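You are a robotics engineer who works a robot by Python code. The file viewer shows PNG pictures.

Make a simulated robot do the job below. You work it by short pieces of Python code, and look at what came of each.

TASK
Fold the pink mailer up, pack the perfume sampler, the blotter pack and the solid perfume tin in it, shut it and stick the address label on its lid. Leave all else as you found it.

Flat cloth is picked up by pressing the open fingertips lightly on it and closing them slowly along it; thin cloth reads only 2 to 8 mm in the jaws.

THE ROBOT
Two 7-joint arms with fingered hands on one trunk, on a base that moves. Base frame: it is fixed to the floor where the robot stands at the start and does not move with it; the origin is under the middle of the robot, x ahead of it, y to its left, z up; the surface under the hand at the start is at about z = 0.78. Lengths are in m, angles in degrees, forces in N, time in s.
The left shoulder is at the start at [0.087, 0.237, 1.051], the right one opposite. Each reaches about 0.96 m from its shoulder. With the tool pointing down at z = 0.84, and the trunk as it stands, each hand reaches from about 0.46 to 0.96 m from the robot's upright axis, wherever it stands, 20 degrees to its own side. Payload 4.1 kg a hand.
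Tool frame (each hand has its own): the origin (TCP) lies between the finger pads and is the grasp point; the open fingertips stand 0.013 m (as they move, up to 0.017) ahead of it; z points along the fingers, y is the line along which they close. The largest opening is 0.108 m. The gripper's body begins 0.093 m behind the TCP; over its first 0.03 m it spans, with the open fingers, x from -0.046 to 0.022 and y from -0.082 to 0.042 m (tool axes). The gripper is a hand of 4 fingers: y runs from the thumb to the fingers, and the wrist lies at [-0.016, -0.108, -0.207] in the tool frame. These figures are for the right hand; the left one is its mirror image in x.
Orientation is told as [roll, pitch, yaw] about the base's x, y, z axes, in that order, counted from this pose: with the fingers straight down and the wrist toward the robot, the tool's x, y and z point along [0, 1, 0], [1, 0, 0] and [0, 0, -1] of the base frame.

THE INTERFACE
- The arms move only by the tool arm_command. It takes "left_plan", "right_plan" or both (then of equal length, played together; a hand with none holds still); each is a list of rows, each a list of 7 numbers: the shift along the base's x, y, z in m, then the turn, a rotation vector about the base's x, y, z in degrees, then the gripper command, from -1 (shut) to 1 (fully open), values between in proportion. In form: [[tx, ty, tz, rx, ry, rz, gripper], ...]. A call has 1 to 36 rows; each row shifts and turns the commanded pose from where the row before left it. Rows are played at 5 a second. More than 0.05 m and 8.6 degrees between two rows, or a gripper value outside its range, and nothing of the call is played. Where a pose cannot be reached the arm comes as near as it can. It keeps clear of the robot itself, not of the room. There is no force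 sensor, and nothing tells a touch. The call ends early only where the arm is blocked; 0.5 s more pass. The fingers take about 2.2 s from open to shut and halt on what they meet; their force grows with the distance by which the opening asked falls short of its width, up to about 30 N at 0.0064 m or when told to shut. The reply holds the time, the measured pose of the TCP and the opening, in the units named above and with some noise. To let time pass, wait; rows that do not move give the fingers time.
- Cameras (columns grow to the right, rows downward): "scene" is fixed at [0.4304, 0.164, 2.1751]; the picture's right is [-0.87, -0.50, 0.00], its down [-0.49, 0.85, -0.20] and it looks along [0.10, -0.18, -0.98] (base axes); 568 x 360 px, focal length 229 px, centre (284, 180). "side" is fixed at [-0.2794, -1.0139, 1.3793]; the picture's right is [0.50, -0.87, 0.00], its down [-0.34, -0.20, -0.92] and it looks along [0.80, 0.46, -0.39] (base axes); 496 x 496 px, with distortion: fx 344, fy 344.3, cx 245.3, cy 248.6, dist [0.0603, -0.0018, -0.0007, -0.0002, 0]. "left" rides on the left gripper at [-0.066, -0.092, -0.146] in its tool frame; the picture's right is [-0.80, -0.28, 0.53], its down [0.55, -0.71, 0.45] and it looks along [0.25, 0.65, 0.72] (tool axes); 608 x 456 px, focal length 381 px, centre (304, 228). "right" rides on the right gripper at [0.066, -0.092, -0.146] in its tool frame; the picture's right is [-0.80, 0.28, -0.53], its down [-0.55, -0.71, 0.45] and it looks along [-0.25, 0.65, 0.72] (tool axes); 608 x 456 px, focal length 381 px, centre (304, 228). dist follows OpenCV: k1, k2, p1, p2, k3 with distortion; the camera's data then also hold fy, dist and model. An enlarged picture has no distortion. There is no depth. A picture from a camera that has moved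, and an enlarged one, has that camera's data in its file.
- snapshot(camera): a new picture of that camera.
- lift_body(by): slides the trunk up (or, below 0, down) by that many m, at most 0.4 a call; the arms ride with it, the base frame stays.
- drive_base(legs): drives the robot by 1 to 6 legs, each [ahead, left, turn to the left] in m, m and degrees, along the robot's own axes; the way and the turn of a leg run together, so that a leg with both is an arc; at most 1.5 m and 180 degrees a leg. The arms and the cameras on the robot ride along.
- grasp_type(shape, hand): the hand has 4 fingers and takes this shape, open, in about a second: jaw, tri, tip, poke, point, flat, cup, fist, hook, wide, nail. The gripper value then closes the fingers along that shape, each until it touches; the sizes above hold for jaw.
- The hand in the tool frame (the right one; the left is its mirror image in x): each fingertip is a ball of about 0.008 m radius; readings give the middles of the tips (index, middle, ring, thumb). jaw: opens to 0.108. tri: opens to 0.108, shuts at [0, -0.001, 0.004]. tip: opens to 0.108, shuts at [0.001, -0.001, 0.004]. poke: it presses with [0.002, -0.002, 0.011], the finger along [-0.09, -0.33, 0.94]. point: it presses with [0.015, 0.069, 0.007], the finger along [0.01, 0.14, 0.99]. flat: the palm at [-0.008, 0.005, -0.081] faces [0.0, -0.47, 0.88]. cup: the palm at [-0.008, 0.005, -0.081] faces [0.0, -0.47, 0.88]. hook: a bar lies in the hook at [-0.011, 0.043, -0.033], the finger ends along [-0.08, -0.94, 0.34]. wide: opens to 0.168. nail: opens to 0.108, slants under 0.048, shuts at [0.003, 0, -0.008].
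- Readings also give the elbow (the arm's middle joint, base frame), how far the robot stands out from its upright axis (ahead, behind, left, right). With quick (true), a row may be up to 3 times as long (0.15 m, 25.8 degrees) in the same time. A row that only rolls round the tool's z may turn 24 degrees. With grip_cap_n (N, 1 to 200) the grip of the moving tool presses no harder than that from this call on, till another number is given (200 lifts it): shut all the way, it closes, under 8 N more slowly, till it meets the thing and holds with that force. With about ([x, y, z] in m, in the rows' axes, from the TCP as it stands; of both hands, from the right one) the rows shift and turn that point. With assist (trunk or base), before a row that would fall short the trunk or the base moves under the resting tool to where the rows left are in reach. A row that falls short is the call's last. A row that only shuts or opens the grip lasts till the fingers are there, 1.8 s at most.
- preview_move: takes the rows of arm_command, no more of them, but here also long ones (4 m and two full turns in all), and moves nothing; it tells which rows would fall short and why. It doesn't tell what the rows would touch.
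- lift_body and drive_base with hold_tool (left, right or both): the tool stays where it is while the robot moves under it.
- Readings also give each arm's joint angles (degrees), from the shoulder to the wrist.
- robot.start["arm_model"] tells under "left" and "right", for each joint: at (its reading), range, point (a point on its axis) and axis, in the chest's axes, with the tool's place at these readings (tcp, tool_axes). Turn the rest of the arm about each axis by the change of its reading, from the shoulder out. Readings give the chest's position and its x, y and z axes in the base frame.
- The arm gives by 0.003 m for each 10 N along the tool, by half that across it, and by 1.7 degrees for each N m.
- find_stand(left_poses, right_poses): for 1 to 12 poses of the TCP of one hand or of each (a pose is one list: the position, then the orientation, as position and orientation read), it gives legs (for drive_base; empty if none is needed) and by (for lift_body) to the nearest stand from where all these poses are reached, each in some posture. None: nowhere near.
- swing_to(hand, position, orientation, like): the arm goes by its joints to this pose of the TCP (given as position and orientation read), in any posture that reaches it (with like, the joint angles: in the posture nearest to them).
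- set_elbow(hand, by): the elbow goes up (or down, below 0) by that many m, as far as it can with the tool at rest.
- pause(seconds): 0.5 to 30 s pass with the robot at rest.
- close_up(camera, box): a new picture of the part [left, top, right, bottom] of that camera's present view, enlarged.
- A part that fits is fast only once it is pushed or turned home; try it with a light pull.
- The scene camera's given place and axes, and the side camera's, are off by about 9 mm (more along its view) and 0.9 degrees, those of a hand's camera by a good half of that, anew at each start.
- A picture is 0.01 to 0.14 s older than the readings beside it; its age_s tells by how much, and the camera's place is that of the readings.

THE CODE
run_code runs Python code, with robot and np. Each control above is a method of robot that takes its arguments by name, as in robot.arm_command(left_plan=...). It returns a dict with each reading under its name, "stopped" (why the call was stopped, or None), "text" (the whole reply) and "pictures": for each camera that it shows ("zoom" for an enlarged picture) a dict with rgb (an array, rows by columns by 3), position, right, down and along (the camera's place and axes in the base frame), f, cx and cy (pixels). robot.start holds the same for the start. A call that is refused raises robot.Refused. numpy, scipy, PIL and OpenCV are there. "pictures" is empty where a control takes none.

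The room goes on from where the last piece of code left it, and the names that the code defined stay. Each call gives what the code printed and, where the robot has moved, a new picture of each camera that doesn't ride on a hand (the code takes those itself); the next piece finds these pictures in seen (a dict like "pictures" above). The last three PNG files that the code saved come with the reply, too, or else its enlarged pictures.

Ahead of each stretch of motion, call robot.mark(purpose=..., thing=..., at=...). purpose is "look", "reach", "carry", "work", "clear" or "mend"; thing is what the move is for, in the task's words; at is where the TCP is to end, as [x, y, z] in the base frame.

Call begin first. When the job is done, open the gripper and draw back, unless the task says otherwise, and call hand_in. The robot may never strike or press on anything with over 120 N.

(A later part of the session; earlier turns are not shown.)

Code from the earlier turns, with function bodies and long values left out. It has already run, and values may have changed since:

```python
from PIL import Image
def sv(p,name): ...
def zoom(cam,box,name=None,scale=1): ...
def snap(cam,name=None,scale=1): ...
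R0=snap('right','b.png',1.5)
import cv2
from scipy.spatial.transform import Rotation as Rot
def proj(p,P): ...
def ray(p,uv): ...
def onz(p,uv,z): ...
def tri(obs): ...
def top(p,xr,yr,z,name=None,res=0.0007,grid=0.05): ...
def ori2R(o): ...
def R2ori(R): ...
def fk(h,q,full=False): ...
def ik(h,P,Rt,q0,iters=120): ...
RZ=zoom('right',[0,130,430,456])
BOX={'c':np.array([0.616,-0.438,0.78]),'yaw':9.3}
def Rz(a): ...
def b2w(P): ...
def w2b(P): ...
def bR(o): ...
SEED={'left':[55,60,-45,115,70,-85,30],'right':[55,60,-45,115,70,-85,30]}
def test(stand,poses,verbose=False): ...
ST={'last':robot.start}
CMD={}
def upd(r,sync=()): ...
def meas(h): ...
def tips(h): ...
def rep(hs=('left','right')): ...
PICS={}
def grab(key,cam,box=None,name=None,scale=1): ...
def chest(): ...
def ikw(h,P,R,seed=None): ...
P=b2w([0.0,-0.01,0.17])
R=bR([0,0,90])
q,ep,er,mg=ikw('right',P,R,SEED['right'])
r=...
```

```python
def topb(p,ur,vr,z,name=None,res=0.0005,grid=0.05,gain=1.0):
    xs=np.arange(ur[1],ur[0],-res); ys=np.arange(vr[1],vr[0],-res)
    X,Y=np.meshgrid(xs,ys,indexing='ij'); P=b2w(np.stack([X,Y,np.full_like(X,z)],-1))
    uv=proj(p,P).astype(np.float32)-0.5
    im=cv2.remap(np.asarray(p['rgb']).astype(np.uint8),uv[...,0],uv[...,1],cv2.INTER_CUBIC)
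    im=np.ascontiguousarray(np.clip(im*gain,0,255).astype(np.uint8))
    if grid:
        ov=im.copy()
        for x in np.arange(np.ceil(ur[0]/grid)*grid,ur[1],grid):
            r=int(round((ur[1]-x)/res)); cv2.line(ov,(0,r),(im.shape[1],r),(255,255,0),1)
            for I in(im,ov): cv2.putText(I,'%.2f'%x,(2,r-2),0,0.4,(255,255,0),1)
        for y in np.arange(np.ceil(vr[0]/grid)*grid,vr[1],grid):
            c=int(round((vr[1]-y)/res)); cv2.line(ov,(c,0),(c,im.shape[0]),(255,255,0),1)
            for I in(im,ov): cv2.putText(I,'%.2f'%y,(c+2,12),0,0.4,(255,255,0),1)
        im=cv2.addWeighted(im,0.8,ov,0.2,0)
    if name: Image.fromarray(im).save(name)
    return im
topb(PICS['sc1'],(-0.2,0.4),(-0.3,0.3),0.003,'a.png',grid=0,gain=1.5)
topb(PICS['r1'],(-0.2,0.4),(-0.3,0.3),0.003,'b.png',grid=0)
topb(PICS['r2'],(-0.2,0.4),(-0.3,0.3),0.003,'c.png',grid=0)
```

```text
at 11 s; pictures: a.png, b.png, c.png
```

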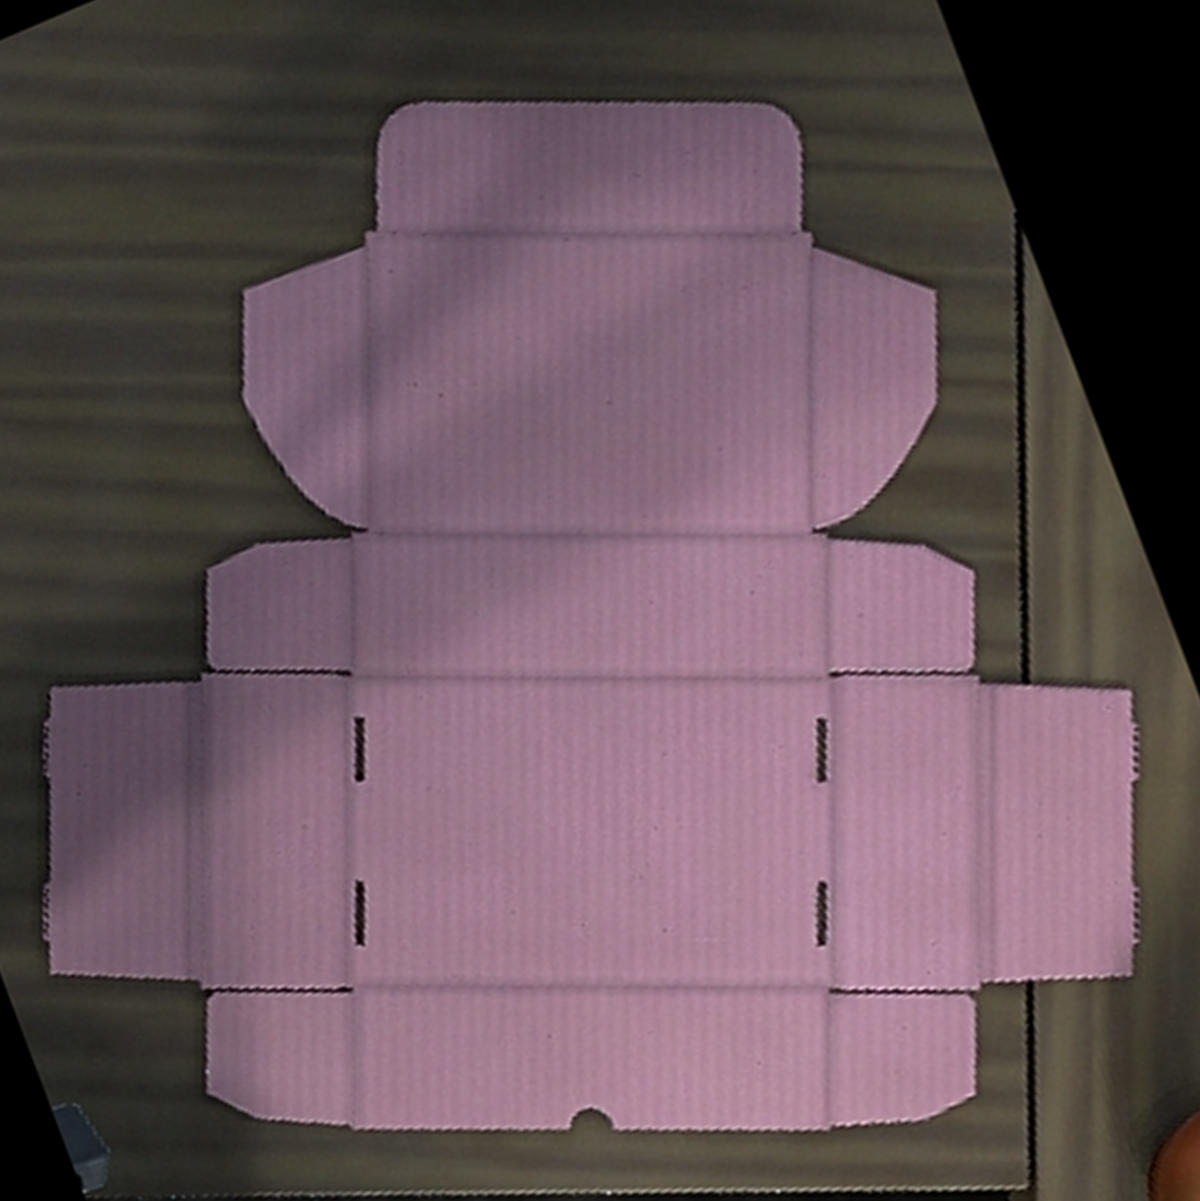

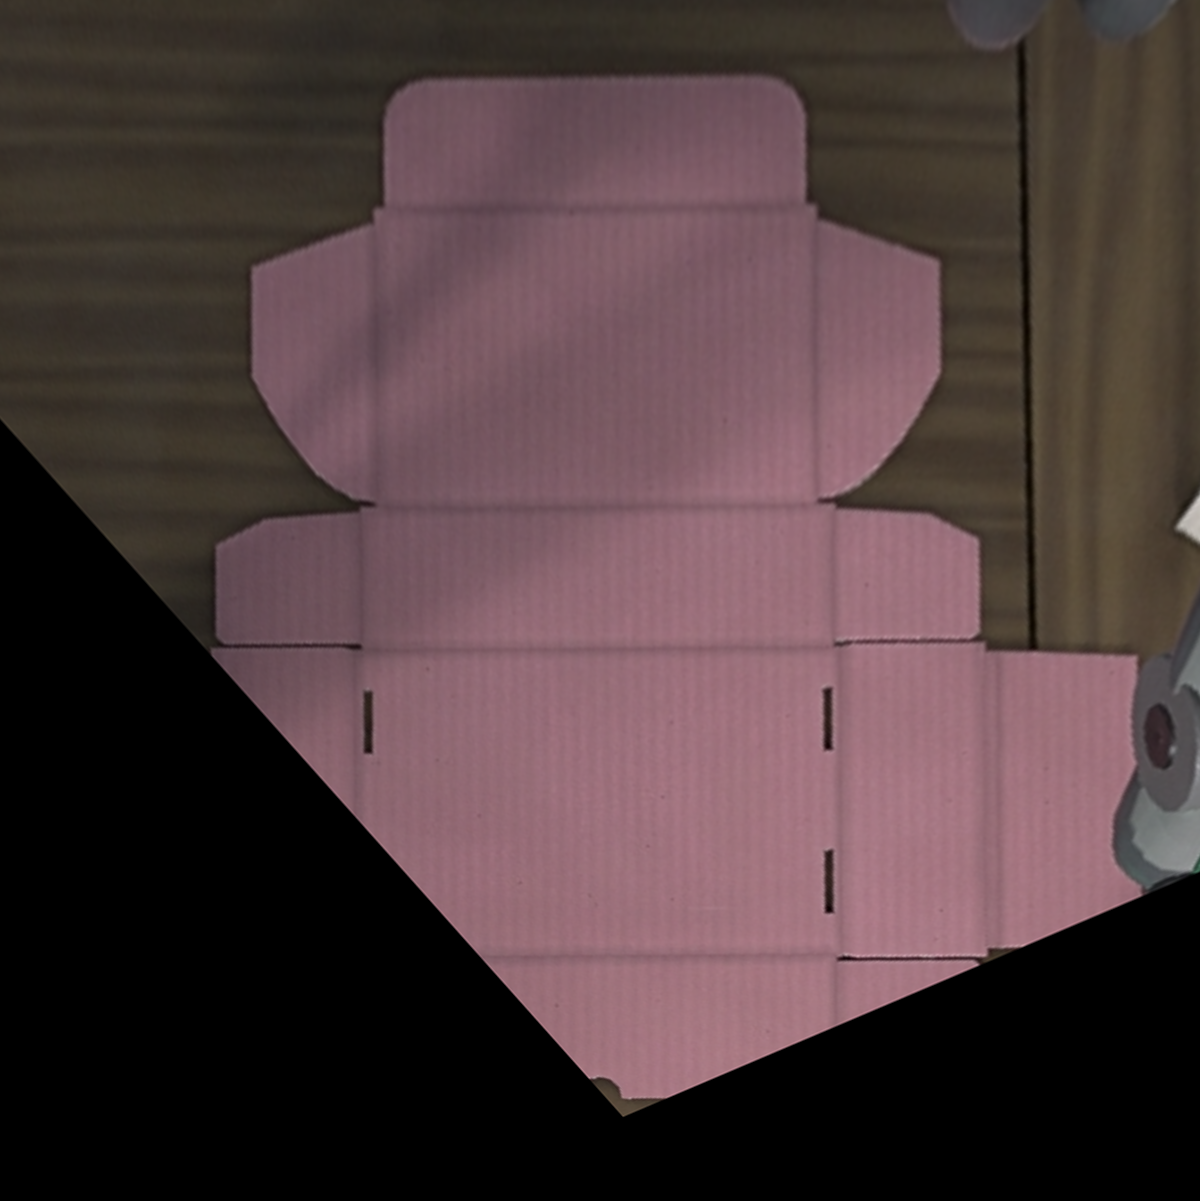

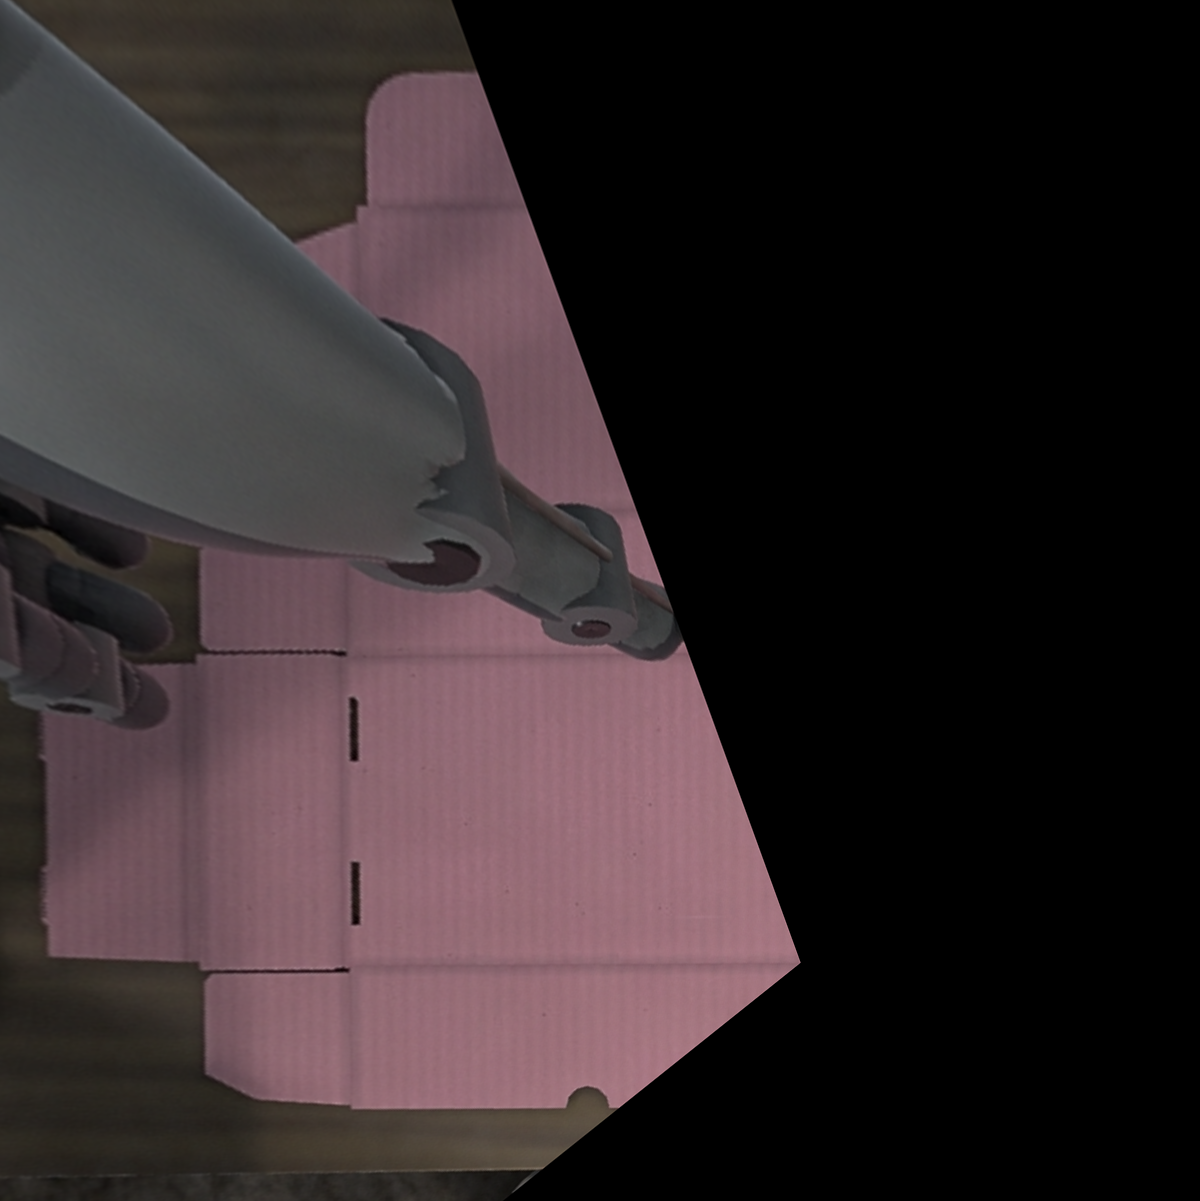

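```python
def g_of(w): return float(np.clip(2*w/0.108-1,-1,1))
def seg_rows(a,b,n):
    # a,b: dict p,R,g
    rv=Rot.from_matrix(b['R']@a['R'].T).as_rotvec(degrees=True)/n; dp=(b['p']-a['p'])/n
    return [list(map(float,np.r_[dp,rv,a['g']+(b['g']-a['g'])*(i+1)/n])) for i in range(n)]
def W(P=None,o=None,g=None,R=None,p=None):
    d={}
    if P is not None: d['p']=b2w(P)
    if p is not None: d['p']=np.array(p,float)
    if o is not None: d['R']=bR(o)
    if R is not None: d['R']=R
    if g is not None: d['g']=g
    return d
def plan(steps,v=0.04,w=8.0):
    cur={h:dict(CMD[h]) for h in CMD}; hs=[h for h in('left','right') if any(h in s for s in steps)]
    rows={h:[] for h in hs}; states=[]
    for s in steps:
        nx={h:{**cur[h],**s.get(h,{})} for h in hs}; n=s.get('n',1)
        for h in hs:
            n=max(n,int(np.ceil(np.linalg.norm(nx[h]['p']-cur[h]['p'])/s.get('v',v)-1e-6)),int(np.ceil(Rot.from_matrix(nx[h]['R']@cur[h]['R'].T).magnitude()*57.296/s.get('w',w)-1e-6)))
        for h in hs: rows[h]+=seg_rows(cur[h],nx[h],n); cur[h]=nx[h]
    return rows,cur
def apply_rows(h,rows):
    c=CMD[h]
    for r in rows:
        c['p']=c['p']+np.array(r[:3]); c['R']=Rot.from_rotvec(r[3:6],degrees=True).as_matrix()@c['R']; c['g']=r[6]
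def pre(steps,**k):
    rows,cur=plan(steps,**k); n=len(next(iter(rows.values())))
    r=robot.preview_move(**{h+'_plan':rows[h][:36] for h in rows}); print(n,'rows;',r['text'].split('\n')[0] if 'every row' in r['text'] else r['text'])
    return 'every row is in reach' in r['text']
def go(steps,v=0.04,w=8.0,check=True,show=True,**kw):
    rows,cur=plan(steps,v,w); n=len(next(iter(rows.values())))
    for i in range(0,n,36):
        args={h+'_plan':rows[h][i:i+36] for h in rows}
        if check:
            pr=robot.preview_move(**args)
            if 'every row is in reach' not in pr['text']:
                print('NOT MOVED:',pr['text']); raise RuntimeError('unreachable')
        r=upd(robot.arm_command(**args,**kw))
        for h in rows: apply_rows(h,rows[h][i:i+36])
        if r['stopped']:
            print('STOPPED',r['text']); upd(r,tuple(rows)); raise RuntimeError('stopped')
    if show: rep(tuple(rows))
    return r
def mark(purpose,thing,P): robot.mark(purpose=purpose,thing=thing,at=[float(x) for x in np.round(b2w(P),4)])
mark('reach','pink mailer',[-0.14,0.04,0.01])
r=upd(robot.grasp_type(shape='nail',hand='left')); print(r['left_fingertips'],r['left_grip_width'])
CMD['left']['g']=1.0
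go([{'left':W([-0.12,0.20,0.17],[0,-8,0],g_of(0.05)),'right':W([0.012,-0.03,0.09],[0,0,90],0.7)},
    {'left':W([-0.145,0.05,0.07],[0,-10,0],g_of(0.025)),'right':W([0.012,-0.03,0.04],[0,0,90],0.7)}])
print(ST['last']['left_fingertips'],ST['last']['right_fingertips'])
grab('l3','left',[0,0,608,456],'a.png',1.5);grab('r3','right',[0,0,608,456],'b.png',1.5)
```

```text
[[-0.0004, 0.0613, 0.0029], [0.0098, -0.0048, -0.0451], [0.0268, -0.008, -0.0578], [0.0071, -0.0612, 0.0024]] 0.101
t 16.5 stopped None
left box [-0.1456  0.0512  0.074 ] ori [  0.1 -10.    0.1] err mm [-0.6  1.2  4. ] w 0.0255 q [  52.   10.  -80.  113.    4. -107.   93.] elbow [-0.28  0.4   0.18]
right box [ 0.0116 -0.0311  0.0396] ori [ 0.2 -0.2 90.3] err mm [-0.4 -1.1 -0.4] w 0.0897 q [ 49.  50. -48.  89.  96. -67. -51.] elbow [-0.27 -0.31  0.28]
[[-0.0022, 0.0197, -0.0078], [0.0093, -0.0041, -0.0511], [0.0271, -0.0074, -0.0599], [-0.0002, -0.0214, -0.0086]] [[0.0084, 0.0529, 0.0042], [-0.0095, 0.0543, 0.0044], [-0.0266, 0.0546, -0.0004], [-0.006, -0.0539, 0.0022]]
at 17 s; pictures: scene, side, a.png, b.png
```

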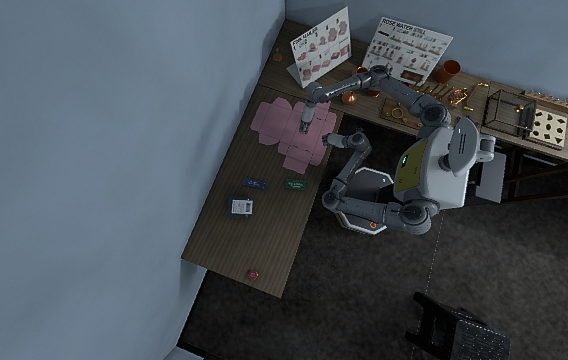

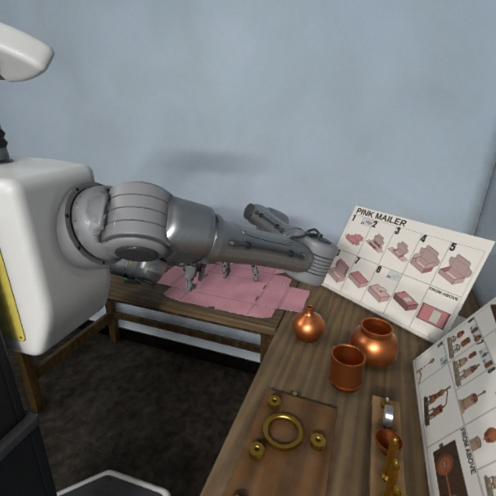

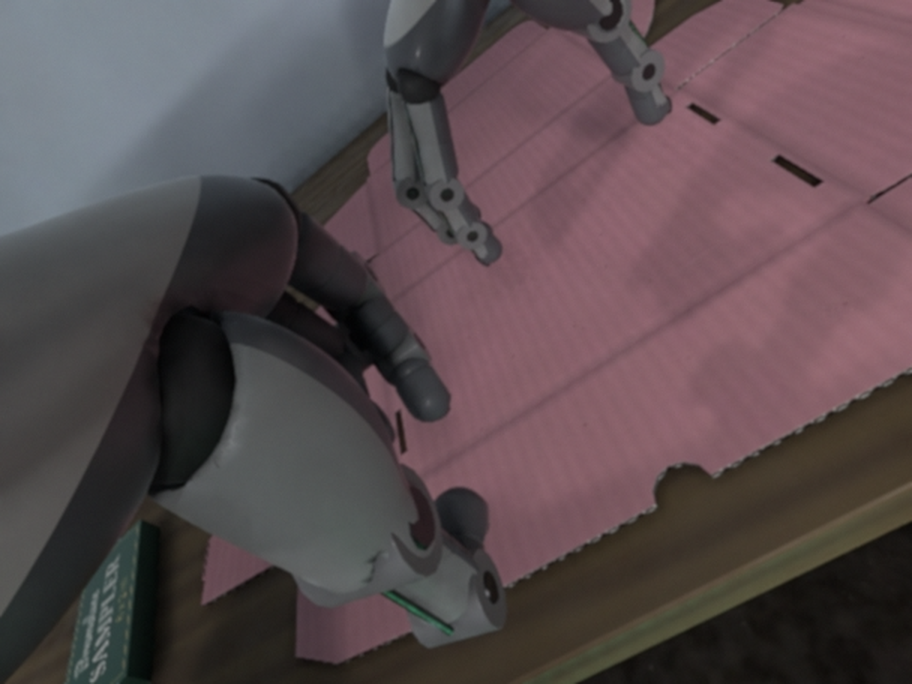

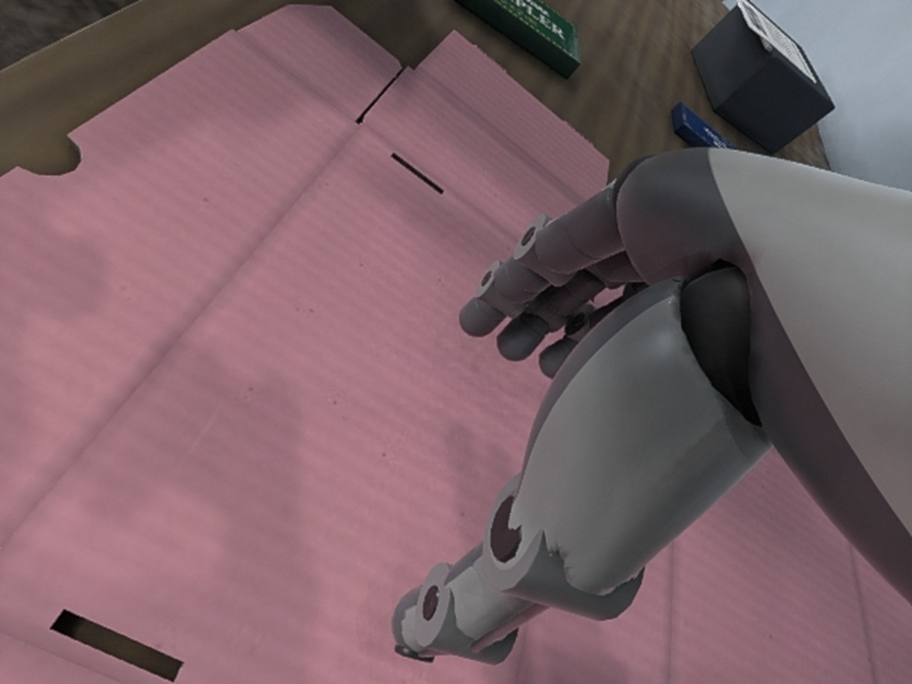

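```python
from scipy.optimize import least_squares
from scipy.ndimage import map_coordinates, gaussian_filter
# outline segments (u,v), left half; inside is to the right-hand side as given by explicit normal test
half=[[(-0.1488,0.014),(-0.1488,0.117)],[(-0.1466,0.122),(-0.1438,0.165)],[(-0.129,0.1918),(-0.085,0.1918)],
      [(-0.0742,0.200),(-0.0717,0.267)],[(-0.069,0.2703),(-0.058,0.2703)],[(-0.022,0.2703),(0.022,0.2703)],[(0.058,0.2703),(0.069,0.2703)],[(0.0717,0.267),(0.0742,0.200)],
      [(0.085,0.1918),(0.129,0.1918)],[(0.1438,0.165),(0.1462,0.135)],[(0.218,0.1732),(0.268,0.1732)],[(0.2715,0.170),(0.2915,0.115)],[(0.302,0.106),(0.345,0.106)],[(0.3648,0.085),(0.3648,0.0)]]
segs=[]
for a,b in half:
    a=np.array(a);b=np.array(b);d=(b-a)/np.linalg.norm(b-a); n=np.array([-d[1],d[0]])
    segs.append((a,b,n)); segs.append((a*[1,-1],b*[1,-1],n*[1,-1]))
for su in(1,-1):
  for sv_ in(1,-1):
    c=np.array([0.041*su,0.1155*sv_])
    for e in(1,-1):
        segs.append((c+[-0.013,0.0022*e],c+[0.013,0.0022*e],np.array([0,-e])))
        segs.append((c+[0.0158*e,-0.0006],c+[0.0158*e,0.0006],np.array([-e,0])))
MP=[];MN=[];MS=[]
for i,(a,b,n) in enumerate(segs):
    k=max(2,int(np.linalg.norm(b-a)/0.006))
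    for t in np.linspace(0,1,k): MP.append(a+(b-a)*t);MN.append(n);MS.append(i)
MP=np.array(MP);MN=np.array(MN,float);MS=np.array(MS)
def pinkness(p):
    im=np.asarray(p['rgb']).astype(float); return gaussian_filter(im[...,0]+im[...,2]-1.6*im[...,1],0.6)
CAL={c:np.zeros(6) for c in('scene','side','left','right')}
def cal(p,x=None,extra=None):
    x=CAL[p['cam']] if x is None else x
    A=np.stack([p['right'],p['down'],p['along']],1)
    if extra is not None: x=x+extra
    A2=A@Rot.from_rotvec(x[3:]).as_matrix()
    q=dict(p); q['position']=p['position']+A@x[:3]; q['right'],q['down'],q['along']=A2.T
    return q
def mw(bx,M):
    P=np.c_[M*bx[4],np.zeros(len(M))]@Rz(bx[3]).T; return P+bx[:3]
def find_edges(p,pc,bx,rng):
    pk=p.setdefault('pk',None)
    if pk is None: pk=p['pk']=pinkness(p)
    H_,W_=pk.shape; out=[]
    ts=np.arange(-rng,rng+1e-9,0.0002)
    for i in range(len(MP)):
        r_=rng if MS[i]<28 else min(rng,0.002)
        if MS[i]>=28 and rng>0.003: continue
        M=MP[i]+ts[:,None]*MN[i]; Pw=mw(bx,M)
        if ((Pw-pc['position'])@pc['along']).min()<0.03: continue
        uv=proj(pc,Pw)
        if uv.min()<3 or uv[:,0].max()>W_-3 or uv[:,1].max()>H_-3: continue
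        val=map_coordinates(pk,[uv[:,1]-0.5,uv[:,0]-0.5],order=1)
        g=-np.gradient(val); g[np.abs(ts)>r_]=0; k=np.argmax(g)
        lo,hi=val[min(k+10,len(ts)-1)],val[max(k-10,0)]
        if hi<45 or hi-lo<25 or k<2 or k>len(ts)-3: continue
        kk=np.arange(max(k-4,0),min(k+5,len(ts))); wg=np.clip(g[kk],0,None)**2
        uvk=(uv[kk]*wg[:,None]).sum(0)/wg.sum()
        out.append((i,*uvk))
    return np.array(out)
bx=np.array([0.612,-0.436,0.783,9.3,1.0])
R0['cam']='right'; PICS['r0']=dict(RZ,cam='right')
keys=['sc1','sd1','r0','r1','r2','r3','l1','l3']
CAL['scene'][:3]=np.stack([PICS['sc1'][k] for k in('right','down','along')])@(Rz(9.3)@[0.012,-0.002,0])
def bundle(keys,bx,rng,extra_res=None):
    E={k:find_edges(PICS[k],cal(PICS[k],extra=PICS[k].get('ex')),bx,rng) for k in keys}
    cams=list(CAL); hk=[k for k in keys if PICS[k]['cam'] in('left','right')]
    def unpack(x): return x[:5],{c:x[5+6*i:11+6*i] for i,c in enumerate(cams)},{k:x[29+6*i:35+6*i] for i,k in enumerate(hk)}
    def res(x):
        b,C,X=unpack(x); out=[]
        for k in keys:
            if len(E[k])==0: continue
            pc=cal(PICS[k],C[PICS[k]['cam']],X.get(k)); idx=E[k][:,0].astype(int)
            d=pc['along']+np.outer((E[k][:,1]-pc['cx'])/pc['f'],pc['right'])+np.outer((E[k][:,2]-pc['cy'])/pc['f'],pc['down'])
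            Pw=pc['position']+d*((b[2]-pc['position'][2])/d[:,2])[:,None]
            M=((Pw-b[:3])@Rz(b[3]))[:,:2]/b[4]
            e=((M-MP[idx])*MN[idx]).sum(1)/0.0006
            out.append(np.sign(e)*np.sqrt(np.log1p(e*e))*0.6)
        for c in cams:
            sg=(0.007,0.009) if c in('scene','side') else (0.003,0.005)
            out.append(C[c][:3]/sg[0]); out.append(C[c][3:]/sg[1])
        for k in hk: out.append(X[k][:3]/0.0005); out.append(X[k][3:]/0.0015)
        out.append([(b[2]-0.783)/0.005,(b[4]-1)/0.01])
        if extra_res: out.append(extra_res(b,C,X))
        return np.concatenate(out)
    x0=np.r_[bx,np.concatenate([CAL[c] for c in cams]),np.concatenate([PICS[k].get('ex',np.zeros(6)) for k in hk])]
    sol=least_squares(res,x0,x_scale=np.r_[0.001,0.001,0.001,0.1,0.001,np.full(len(x0)-5,0.001)],max_nfev=40)
    b,C,X=unpack(sol.x)
    for c in cams: CAL[c]=C[c].copy()
    for k in hk: PICS[k]['ex']=X[k].copy()
    cov=np.linalg.inv(sol.jac.T@sol.jac)
    print(rng,b,np.sqrt(np.diag(cov))[:5],{k:len(E[k]) for k in keys},round(sol.cost,1))
    return b.copy()
for rng in(0.012,0.012,0.006,0.003,0.003): bx=bundle(keys,bx,rng)
for c in CAL: print(c,CAL[c][:3]*1000,np.degrees(CAL[c][3:]))
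```

```text
0.012 [ 0.6112 -0.4373  0.7865  9.2299  0.9938] [0.0006 0.0006 0.0019 0.1295 0.0019] {'sc1': 181, 'sd1': 162, 'r0': 70, 'r1': 106, 'r2': 78, 'r3': 56, 'l1': 24, 'l3': 47} 57.7
0.012 [ 0.6112 -0.4373  0.7866  9.2385  0.9935] [0.0006 0.0006 0.0019 0.1303 0.0019] {'sc1': 178, 'sd1': 167, 'r0': 73, 'r1': 105, 'r2': 78, 'r3': 56, 'l1': 24, 'l3': 44} 49.3
0.006 [ 0.6111 -0.4372  0.7866  9.2421  0.9934] [0.0006 0.0006 0.0019 0.1292 0.0019] {'sc1': 177, 'sd1': 168, 'r0': 76, 'r1': 104, 'r2': 78, 'r3': 56, 'l1': 24, 'l3': 48} 44.3
0.003 [ 0.6112 -0.4372  0.7866  9.238   0.9928] [0.0005 0.0005 0.0019 0.1213 0.0017] {'sc1': 227, 'sd1': 216, 'r0': 110, 'r1': 140, 'r2': 102, 'r3': 81, 'l1': 24, 'l3': 84} 56.7
0.003 [ 0.6112 -0.4372  0.7866  9.2336  0.9927] [0.0005 0.0005 0.0019 0.1212 0.0017] {'sc1': 227, 'sd1': 213, 'r0': 110, 'r1': 140, 'r2': 102, 'r3': 81, 'l1': 24, 'l3': 83} 55.9
scene [ 0.7932 -4.3208 10.9322] [ 0.2263 -0.339   0.0349]
side [ 3.6959  0.9146 -2.2129] [ 0.2027 -0.1639 -0.2957]
left [-0.5658 -2.6344  1.9791] [-0.0694 -0.0147  0.1638]
right [-1.2775  4.401  -3.5945] [0.0578 0.1698 0.5104]
at 17 s; pictures: none, as the robot has not moved
```

```python
def draw(p,name=None,scale=1.5,balls=True,lines=(),gain=1.0,pts=()):
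    pc=cal(p,extra=p.get('ex')); im=np.clip(np.asarray(p['rgb'])*gain,0,255).astype(np.uint8)
    im=cv2.resize(im,None,fx=scale,fy=scale,interpolation=cv2.INTER_CUBIC)
    def px(P): return tuple(np.round((proj(pc,P)*scale-0.5)*16).astype(int))
    if balls:
        for h in('left','right'):
            for t in p.get('tips',{}).get(h,tips(h)):
                z=(t-pc['position'])@pc['along']
                if z>0.02:
                    d=(t-pc['position']); d/=np.linalg.norm(d); a=np.cross(d,[0.3,0.2,1]);a/=np.linalg.norm(a);b=np.cross(d,a)
                    C=t+0.008*(np.outer(np.cos(np.linspace(0,6.283,30)),a)+np.outer(np.sin(np.linspace(0,6.283,30)),b))
                    cv2.polylines(im,[np.array([px(c) for c in C],np.int32)],True,(0,255,0),1,cv2.LINE_AA,4)
    for L in lines:
        L=np.asarray(L)
        if ((L-pc['position'])@pc['along']).min()>0.02: cv2.polylines(im,[np.array([px(c) for c in L],np.int32)],False,(0,255,255),1,cv2.LINE_AA,4)
    for P in pts: cv2.circle(im,px(P),48,(255,255,0),1,cv2.LINE_AA,4)
    if name: Image.fromarray(im).save(name)
    return im
draw(grab('t1','left',[230,10,500,450]),'a.png',2,gain=1.3)
draw(grab('t2','right',[240,170,420,456]),'b.png',2,gain=1.3)
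draw(grab('t3','side',[175,235,270,330]),'c.png',2,gain=1.2)
for k in('t1','t2','t3'): print(PICS[k]['rgb'].shape,PICS[k]['f'])
```

```text
(456, 608, 3) 395.1
(456, 608, 3) 607.8
(496, 496, 3) 1800.7
at 17 s; pictures: a.png, b.png, c.png
```

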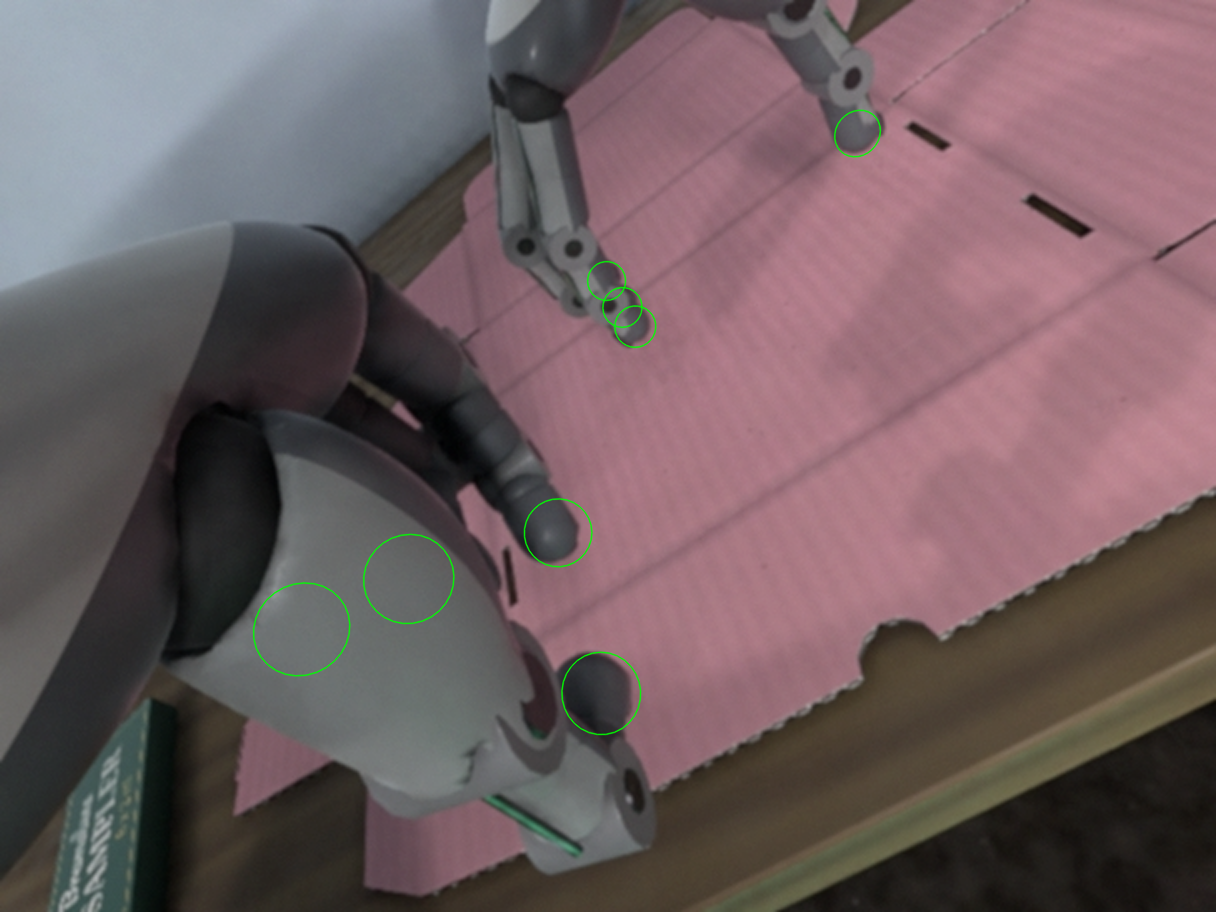

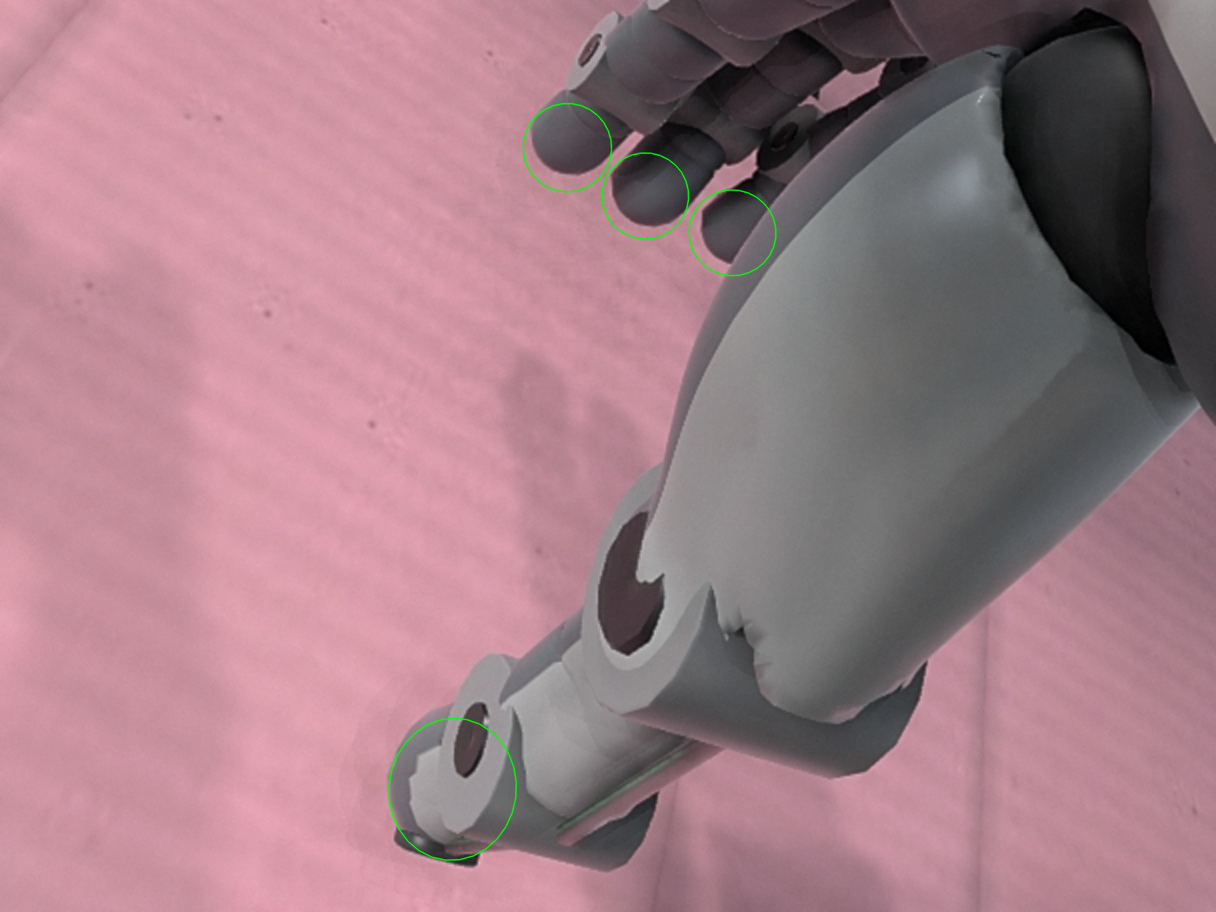

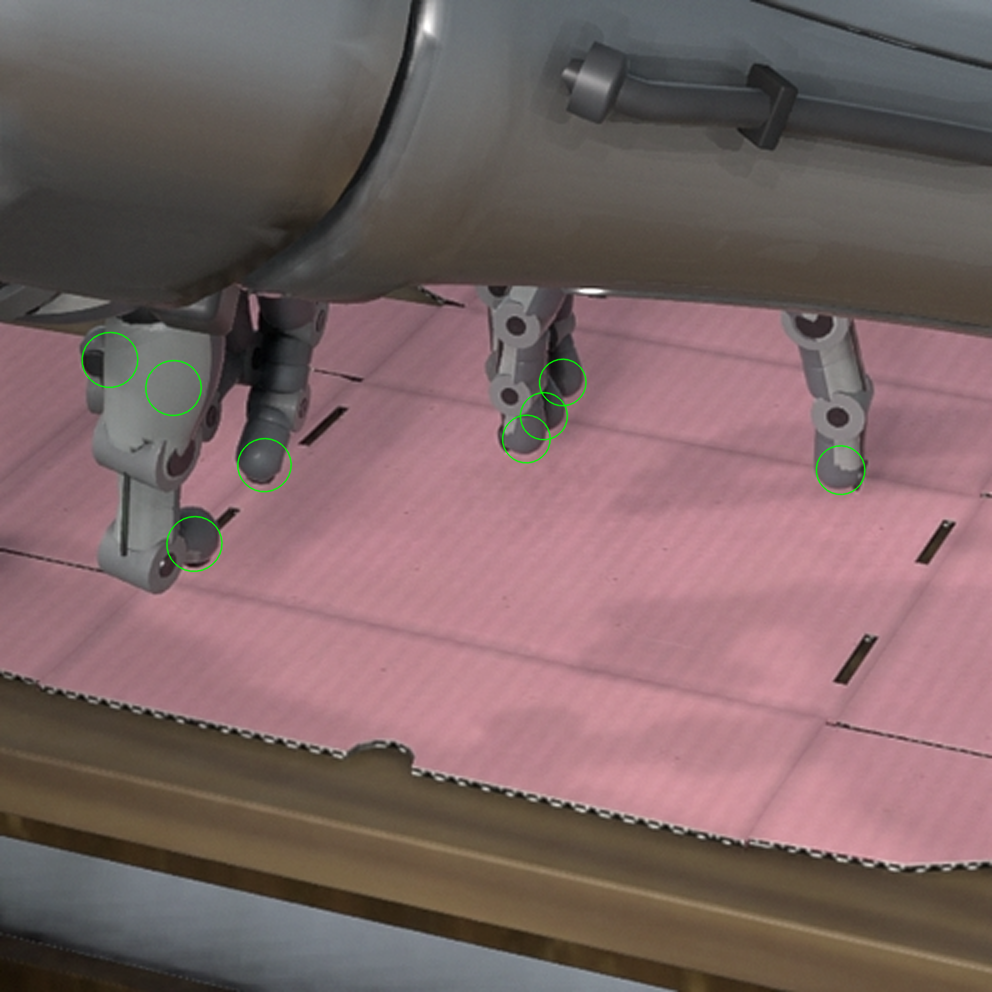

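```python
TL,TR=tips('left'),tips('right')
TOBS=[('t1',TL[0],(549,534)),('t1',TL[3],(596,690)),('t1',TR[3],(857,130)),('t1',TR[0],(634,325)),('t2',TR[0],(568,137)),('t2',TR[1],(647,189)),('t2',TR[2],(738,227)),
      ('t3',TL[0],(261,459)),('t3',TL[3],(194,535)),('t3',TR[3],(839,468)),('t3',TR[0],(524,432))]
def tipres(b,C,X):
    out=[]
    for k,P,uv in TOBS:
        pc=cal(PICS[k],C[PICS[k]['cam']]); z=(P-pc['position'])@pc['along']
        out.append((proj(pc,P)-np.array(uv)/2)*z/pc['f']/0.0007)
    return np.concatenate(out)
for rng in(0.003,0.003): bx=bundle(keys,bx,rng,tipres)
for c in CAL: print(c,CAL[c][:3]*1000,np.degrees(CAL[c][3:]))
print(np.round(tipres(bx,CAL,None)*0.7,1))
X,e=tri([(cal(PICS['t1']),(316,397.5)),(cal(PICS['t3']),(83,283))]); p,R=meas('left'); print('thumb IP cap, tool frame',(X-p)@R,e)
print(ST['last']['left_fingertips'])
grab('t4','side',[180,272,215,307],'a.png',2)
grab('t5','left',[250,220,370,440],'b.png',2)
```

```text
0.003 [ 0.6115 -0.4375  0.7845  9.311   0.9935] [0.0004 0.0003 0.0004 0.1041 0.0015] {'sc1': 227, 'sd1': 213, 'r0': 110, 'r1': 140, 'r2': 102, 'r3': 81, 'l1': 24, 'l3': 83} 62.6
0.003 [ 0.6115 -0.4375  0.7845  9.3107  0.9935] [0.0004 0.0003 0.0004 0.1042 0.0015] {'sc1': 227, 'sd1': 213, 'r0': 110, 'r1': 140, 'r2': 102, 'r3': 81, 'l1': 25, 'l3': 83} 64.0
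scene [ 1.1854 -4.0311 11.8046] [ 0.2224 -0.3493 -0.0404]
side [ 5.3597  2.687  -2.1013] [ 0.2067 -0.2223 -0.3327]
left [ 0.922  -2.3027  3.0963] [-0.1324 -0.0877  0.1119]
right [-1.7636  5.8115 -2.4092] [0.1008 0.1368 0.4606]
[ 0.8 -0.7 -0.3  0.4 -0.4  0.3 -0.5 -0.2  0.5  0.6  0.4  0.1 -0.3 -0.1  0.5  0.  -0.5  0.8  0.  -1.   0.3  0.6]
thumb IP cap, tool frame [-0.0062 -0.0462 -0.0189] [array([ 0.8, -0.7]), array([-0.5, -0.2])]
[[-0.0022, 0.0197, -0.0078], [0.0093, -0.0041, -0.0511], [0.0271, -0.0074, -0.0599], [-0.0002, -0.0214, -0.0086]]
at 17 s; pictures: a.png, b.png
```

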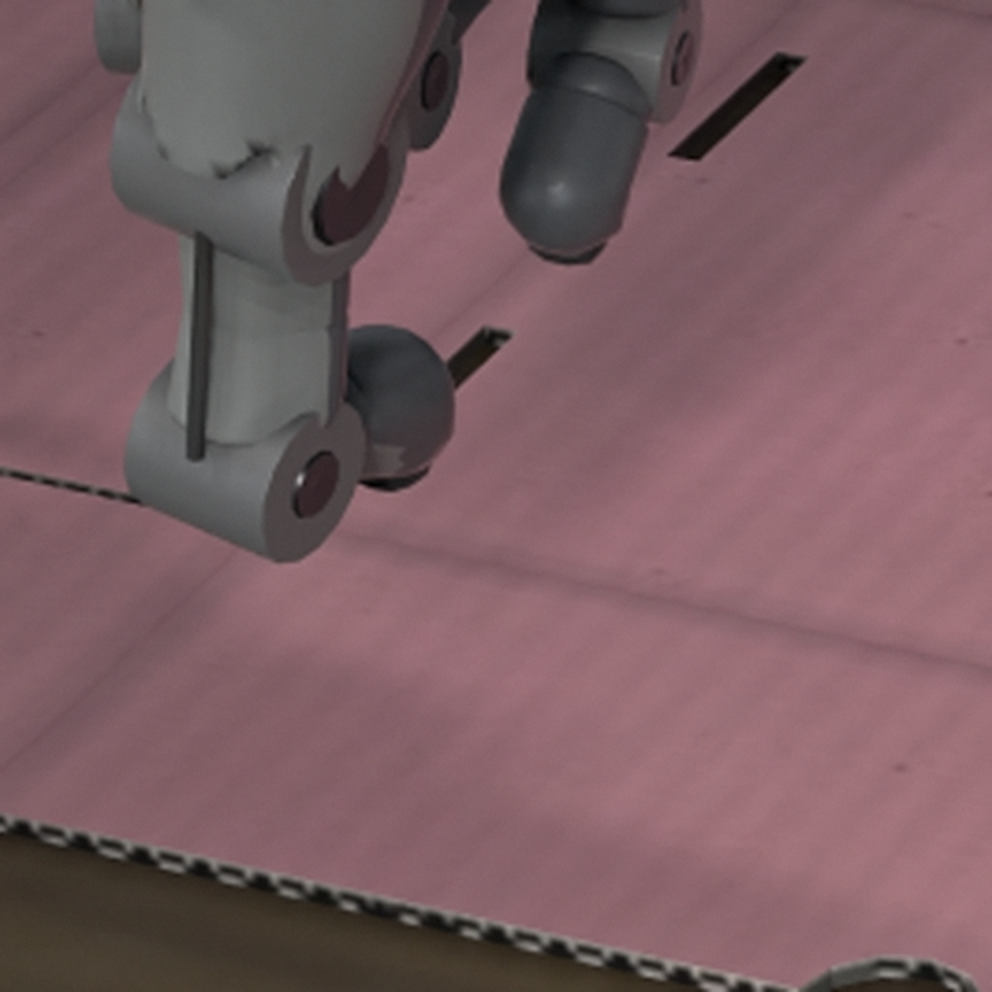

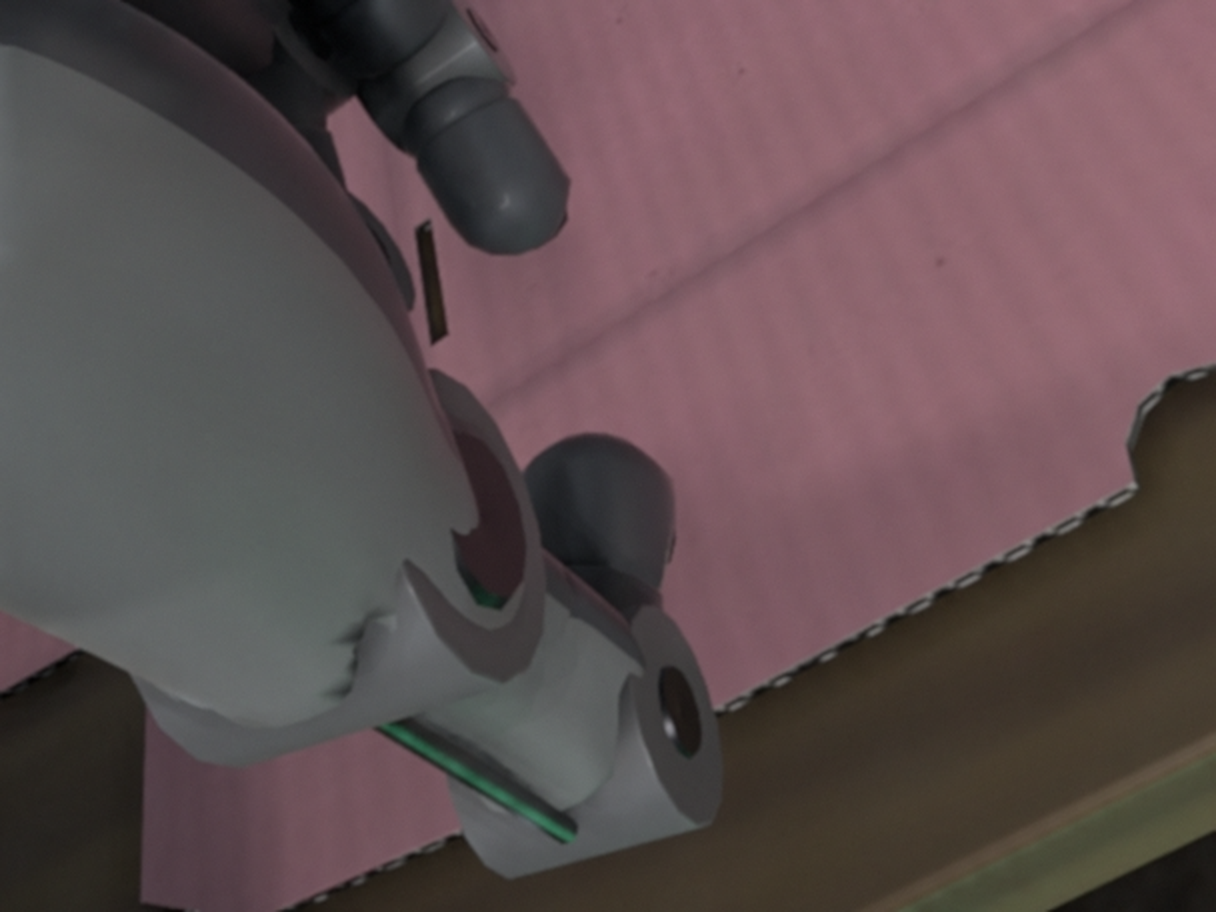

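```python
BOX['c']=np.array([0.6115,-0.4375,0.7815]); BOX['yaw']=9.31
upd(ST['last'],('left','right'))
go([{'left':W([-0.139,0.04,0.02],[0,-12,0]),'right':W([0.005,-0.035,0.02],[0,-1,90]),'v':0.03},
    {'left':W([-0.139,0.04,0.008],[0,-12,0]),'right':W([0.005,-0.035,0.0122],[0,-1,90]),'n':2}])
print(ST['last']['left_fingertips'],ST['last']['right_fingertips'])
draw(grab('t5','left',[220,240,440,420]),'a.png',1.5,gain=1.3,balls=False)
draw(grab('t4','side',[170,270,230,330]),'b.png',2,balls=False)
draw(grab('t6','right',[0,0,300,225]),'c.png',1.5,balls=False)
```

```text
t 17.6 stopped None
left box [-0.1411  0.0394  0.0063] ori [  0.2 -11.8   0.1] err mm [-2.1 -0.6 -1.7] w 0.0255 q [  49.    9.  -87.  105.   -2. -100.   97.] elbow [-0.29  0.39  0.16]
right box [ 0.0047 -0.0349  0.0128] ori [-0.1 -0.9 89.8] err mm [-0.3  0.1  0.6] w 0.09 q [ 47.  50. -50.  90.  96. -64. -52.] elbow [-0.28 -0.32  0.27]
[[-0.0022, 0.0197, -0.0078], [0.0093, -0.0041, -0.0511], [0.0271, -0.0074, -0.0599], [-0.0002, -0.0214, -0.0086]] [[0.0084, 0.0529, 0.0042], [-0.0095, 0.0543, 0.0044], [-0.0266, 0.0546, -0.0004], [-0.006, -0.0539, 0.0022]]
at 18 s; pictures: scene, side, a.png, b.png, c.png
```

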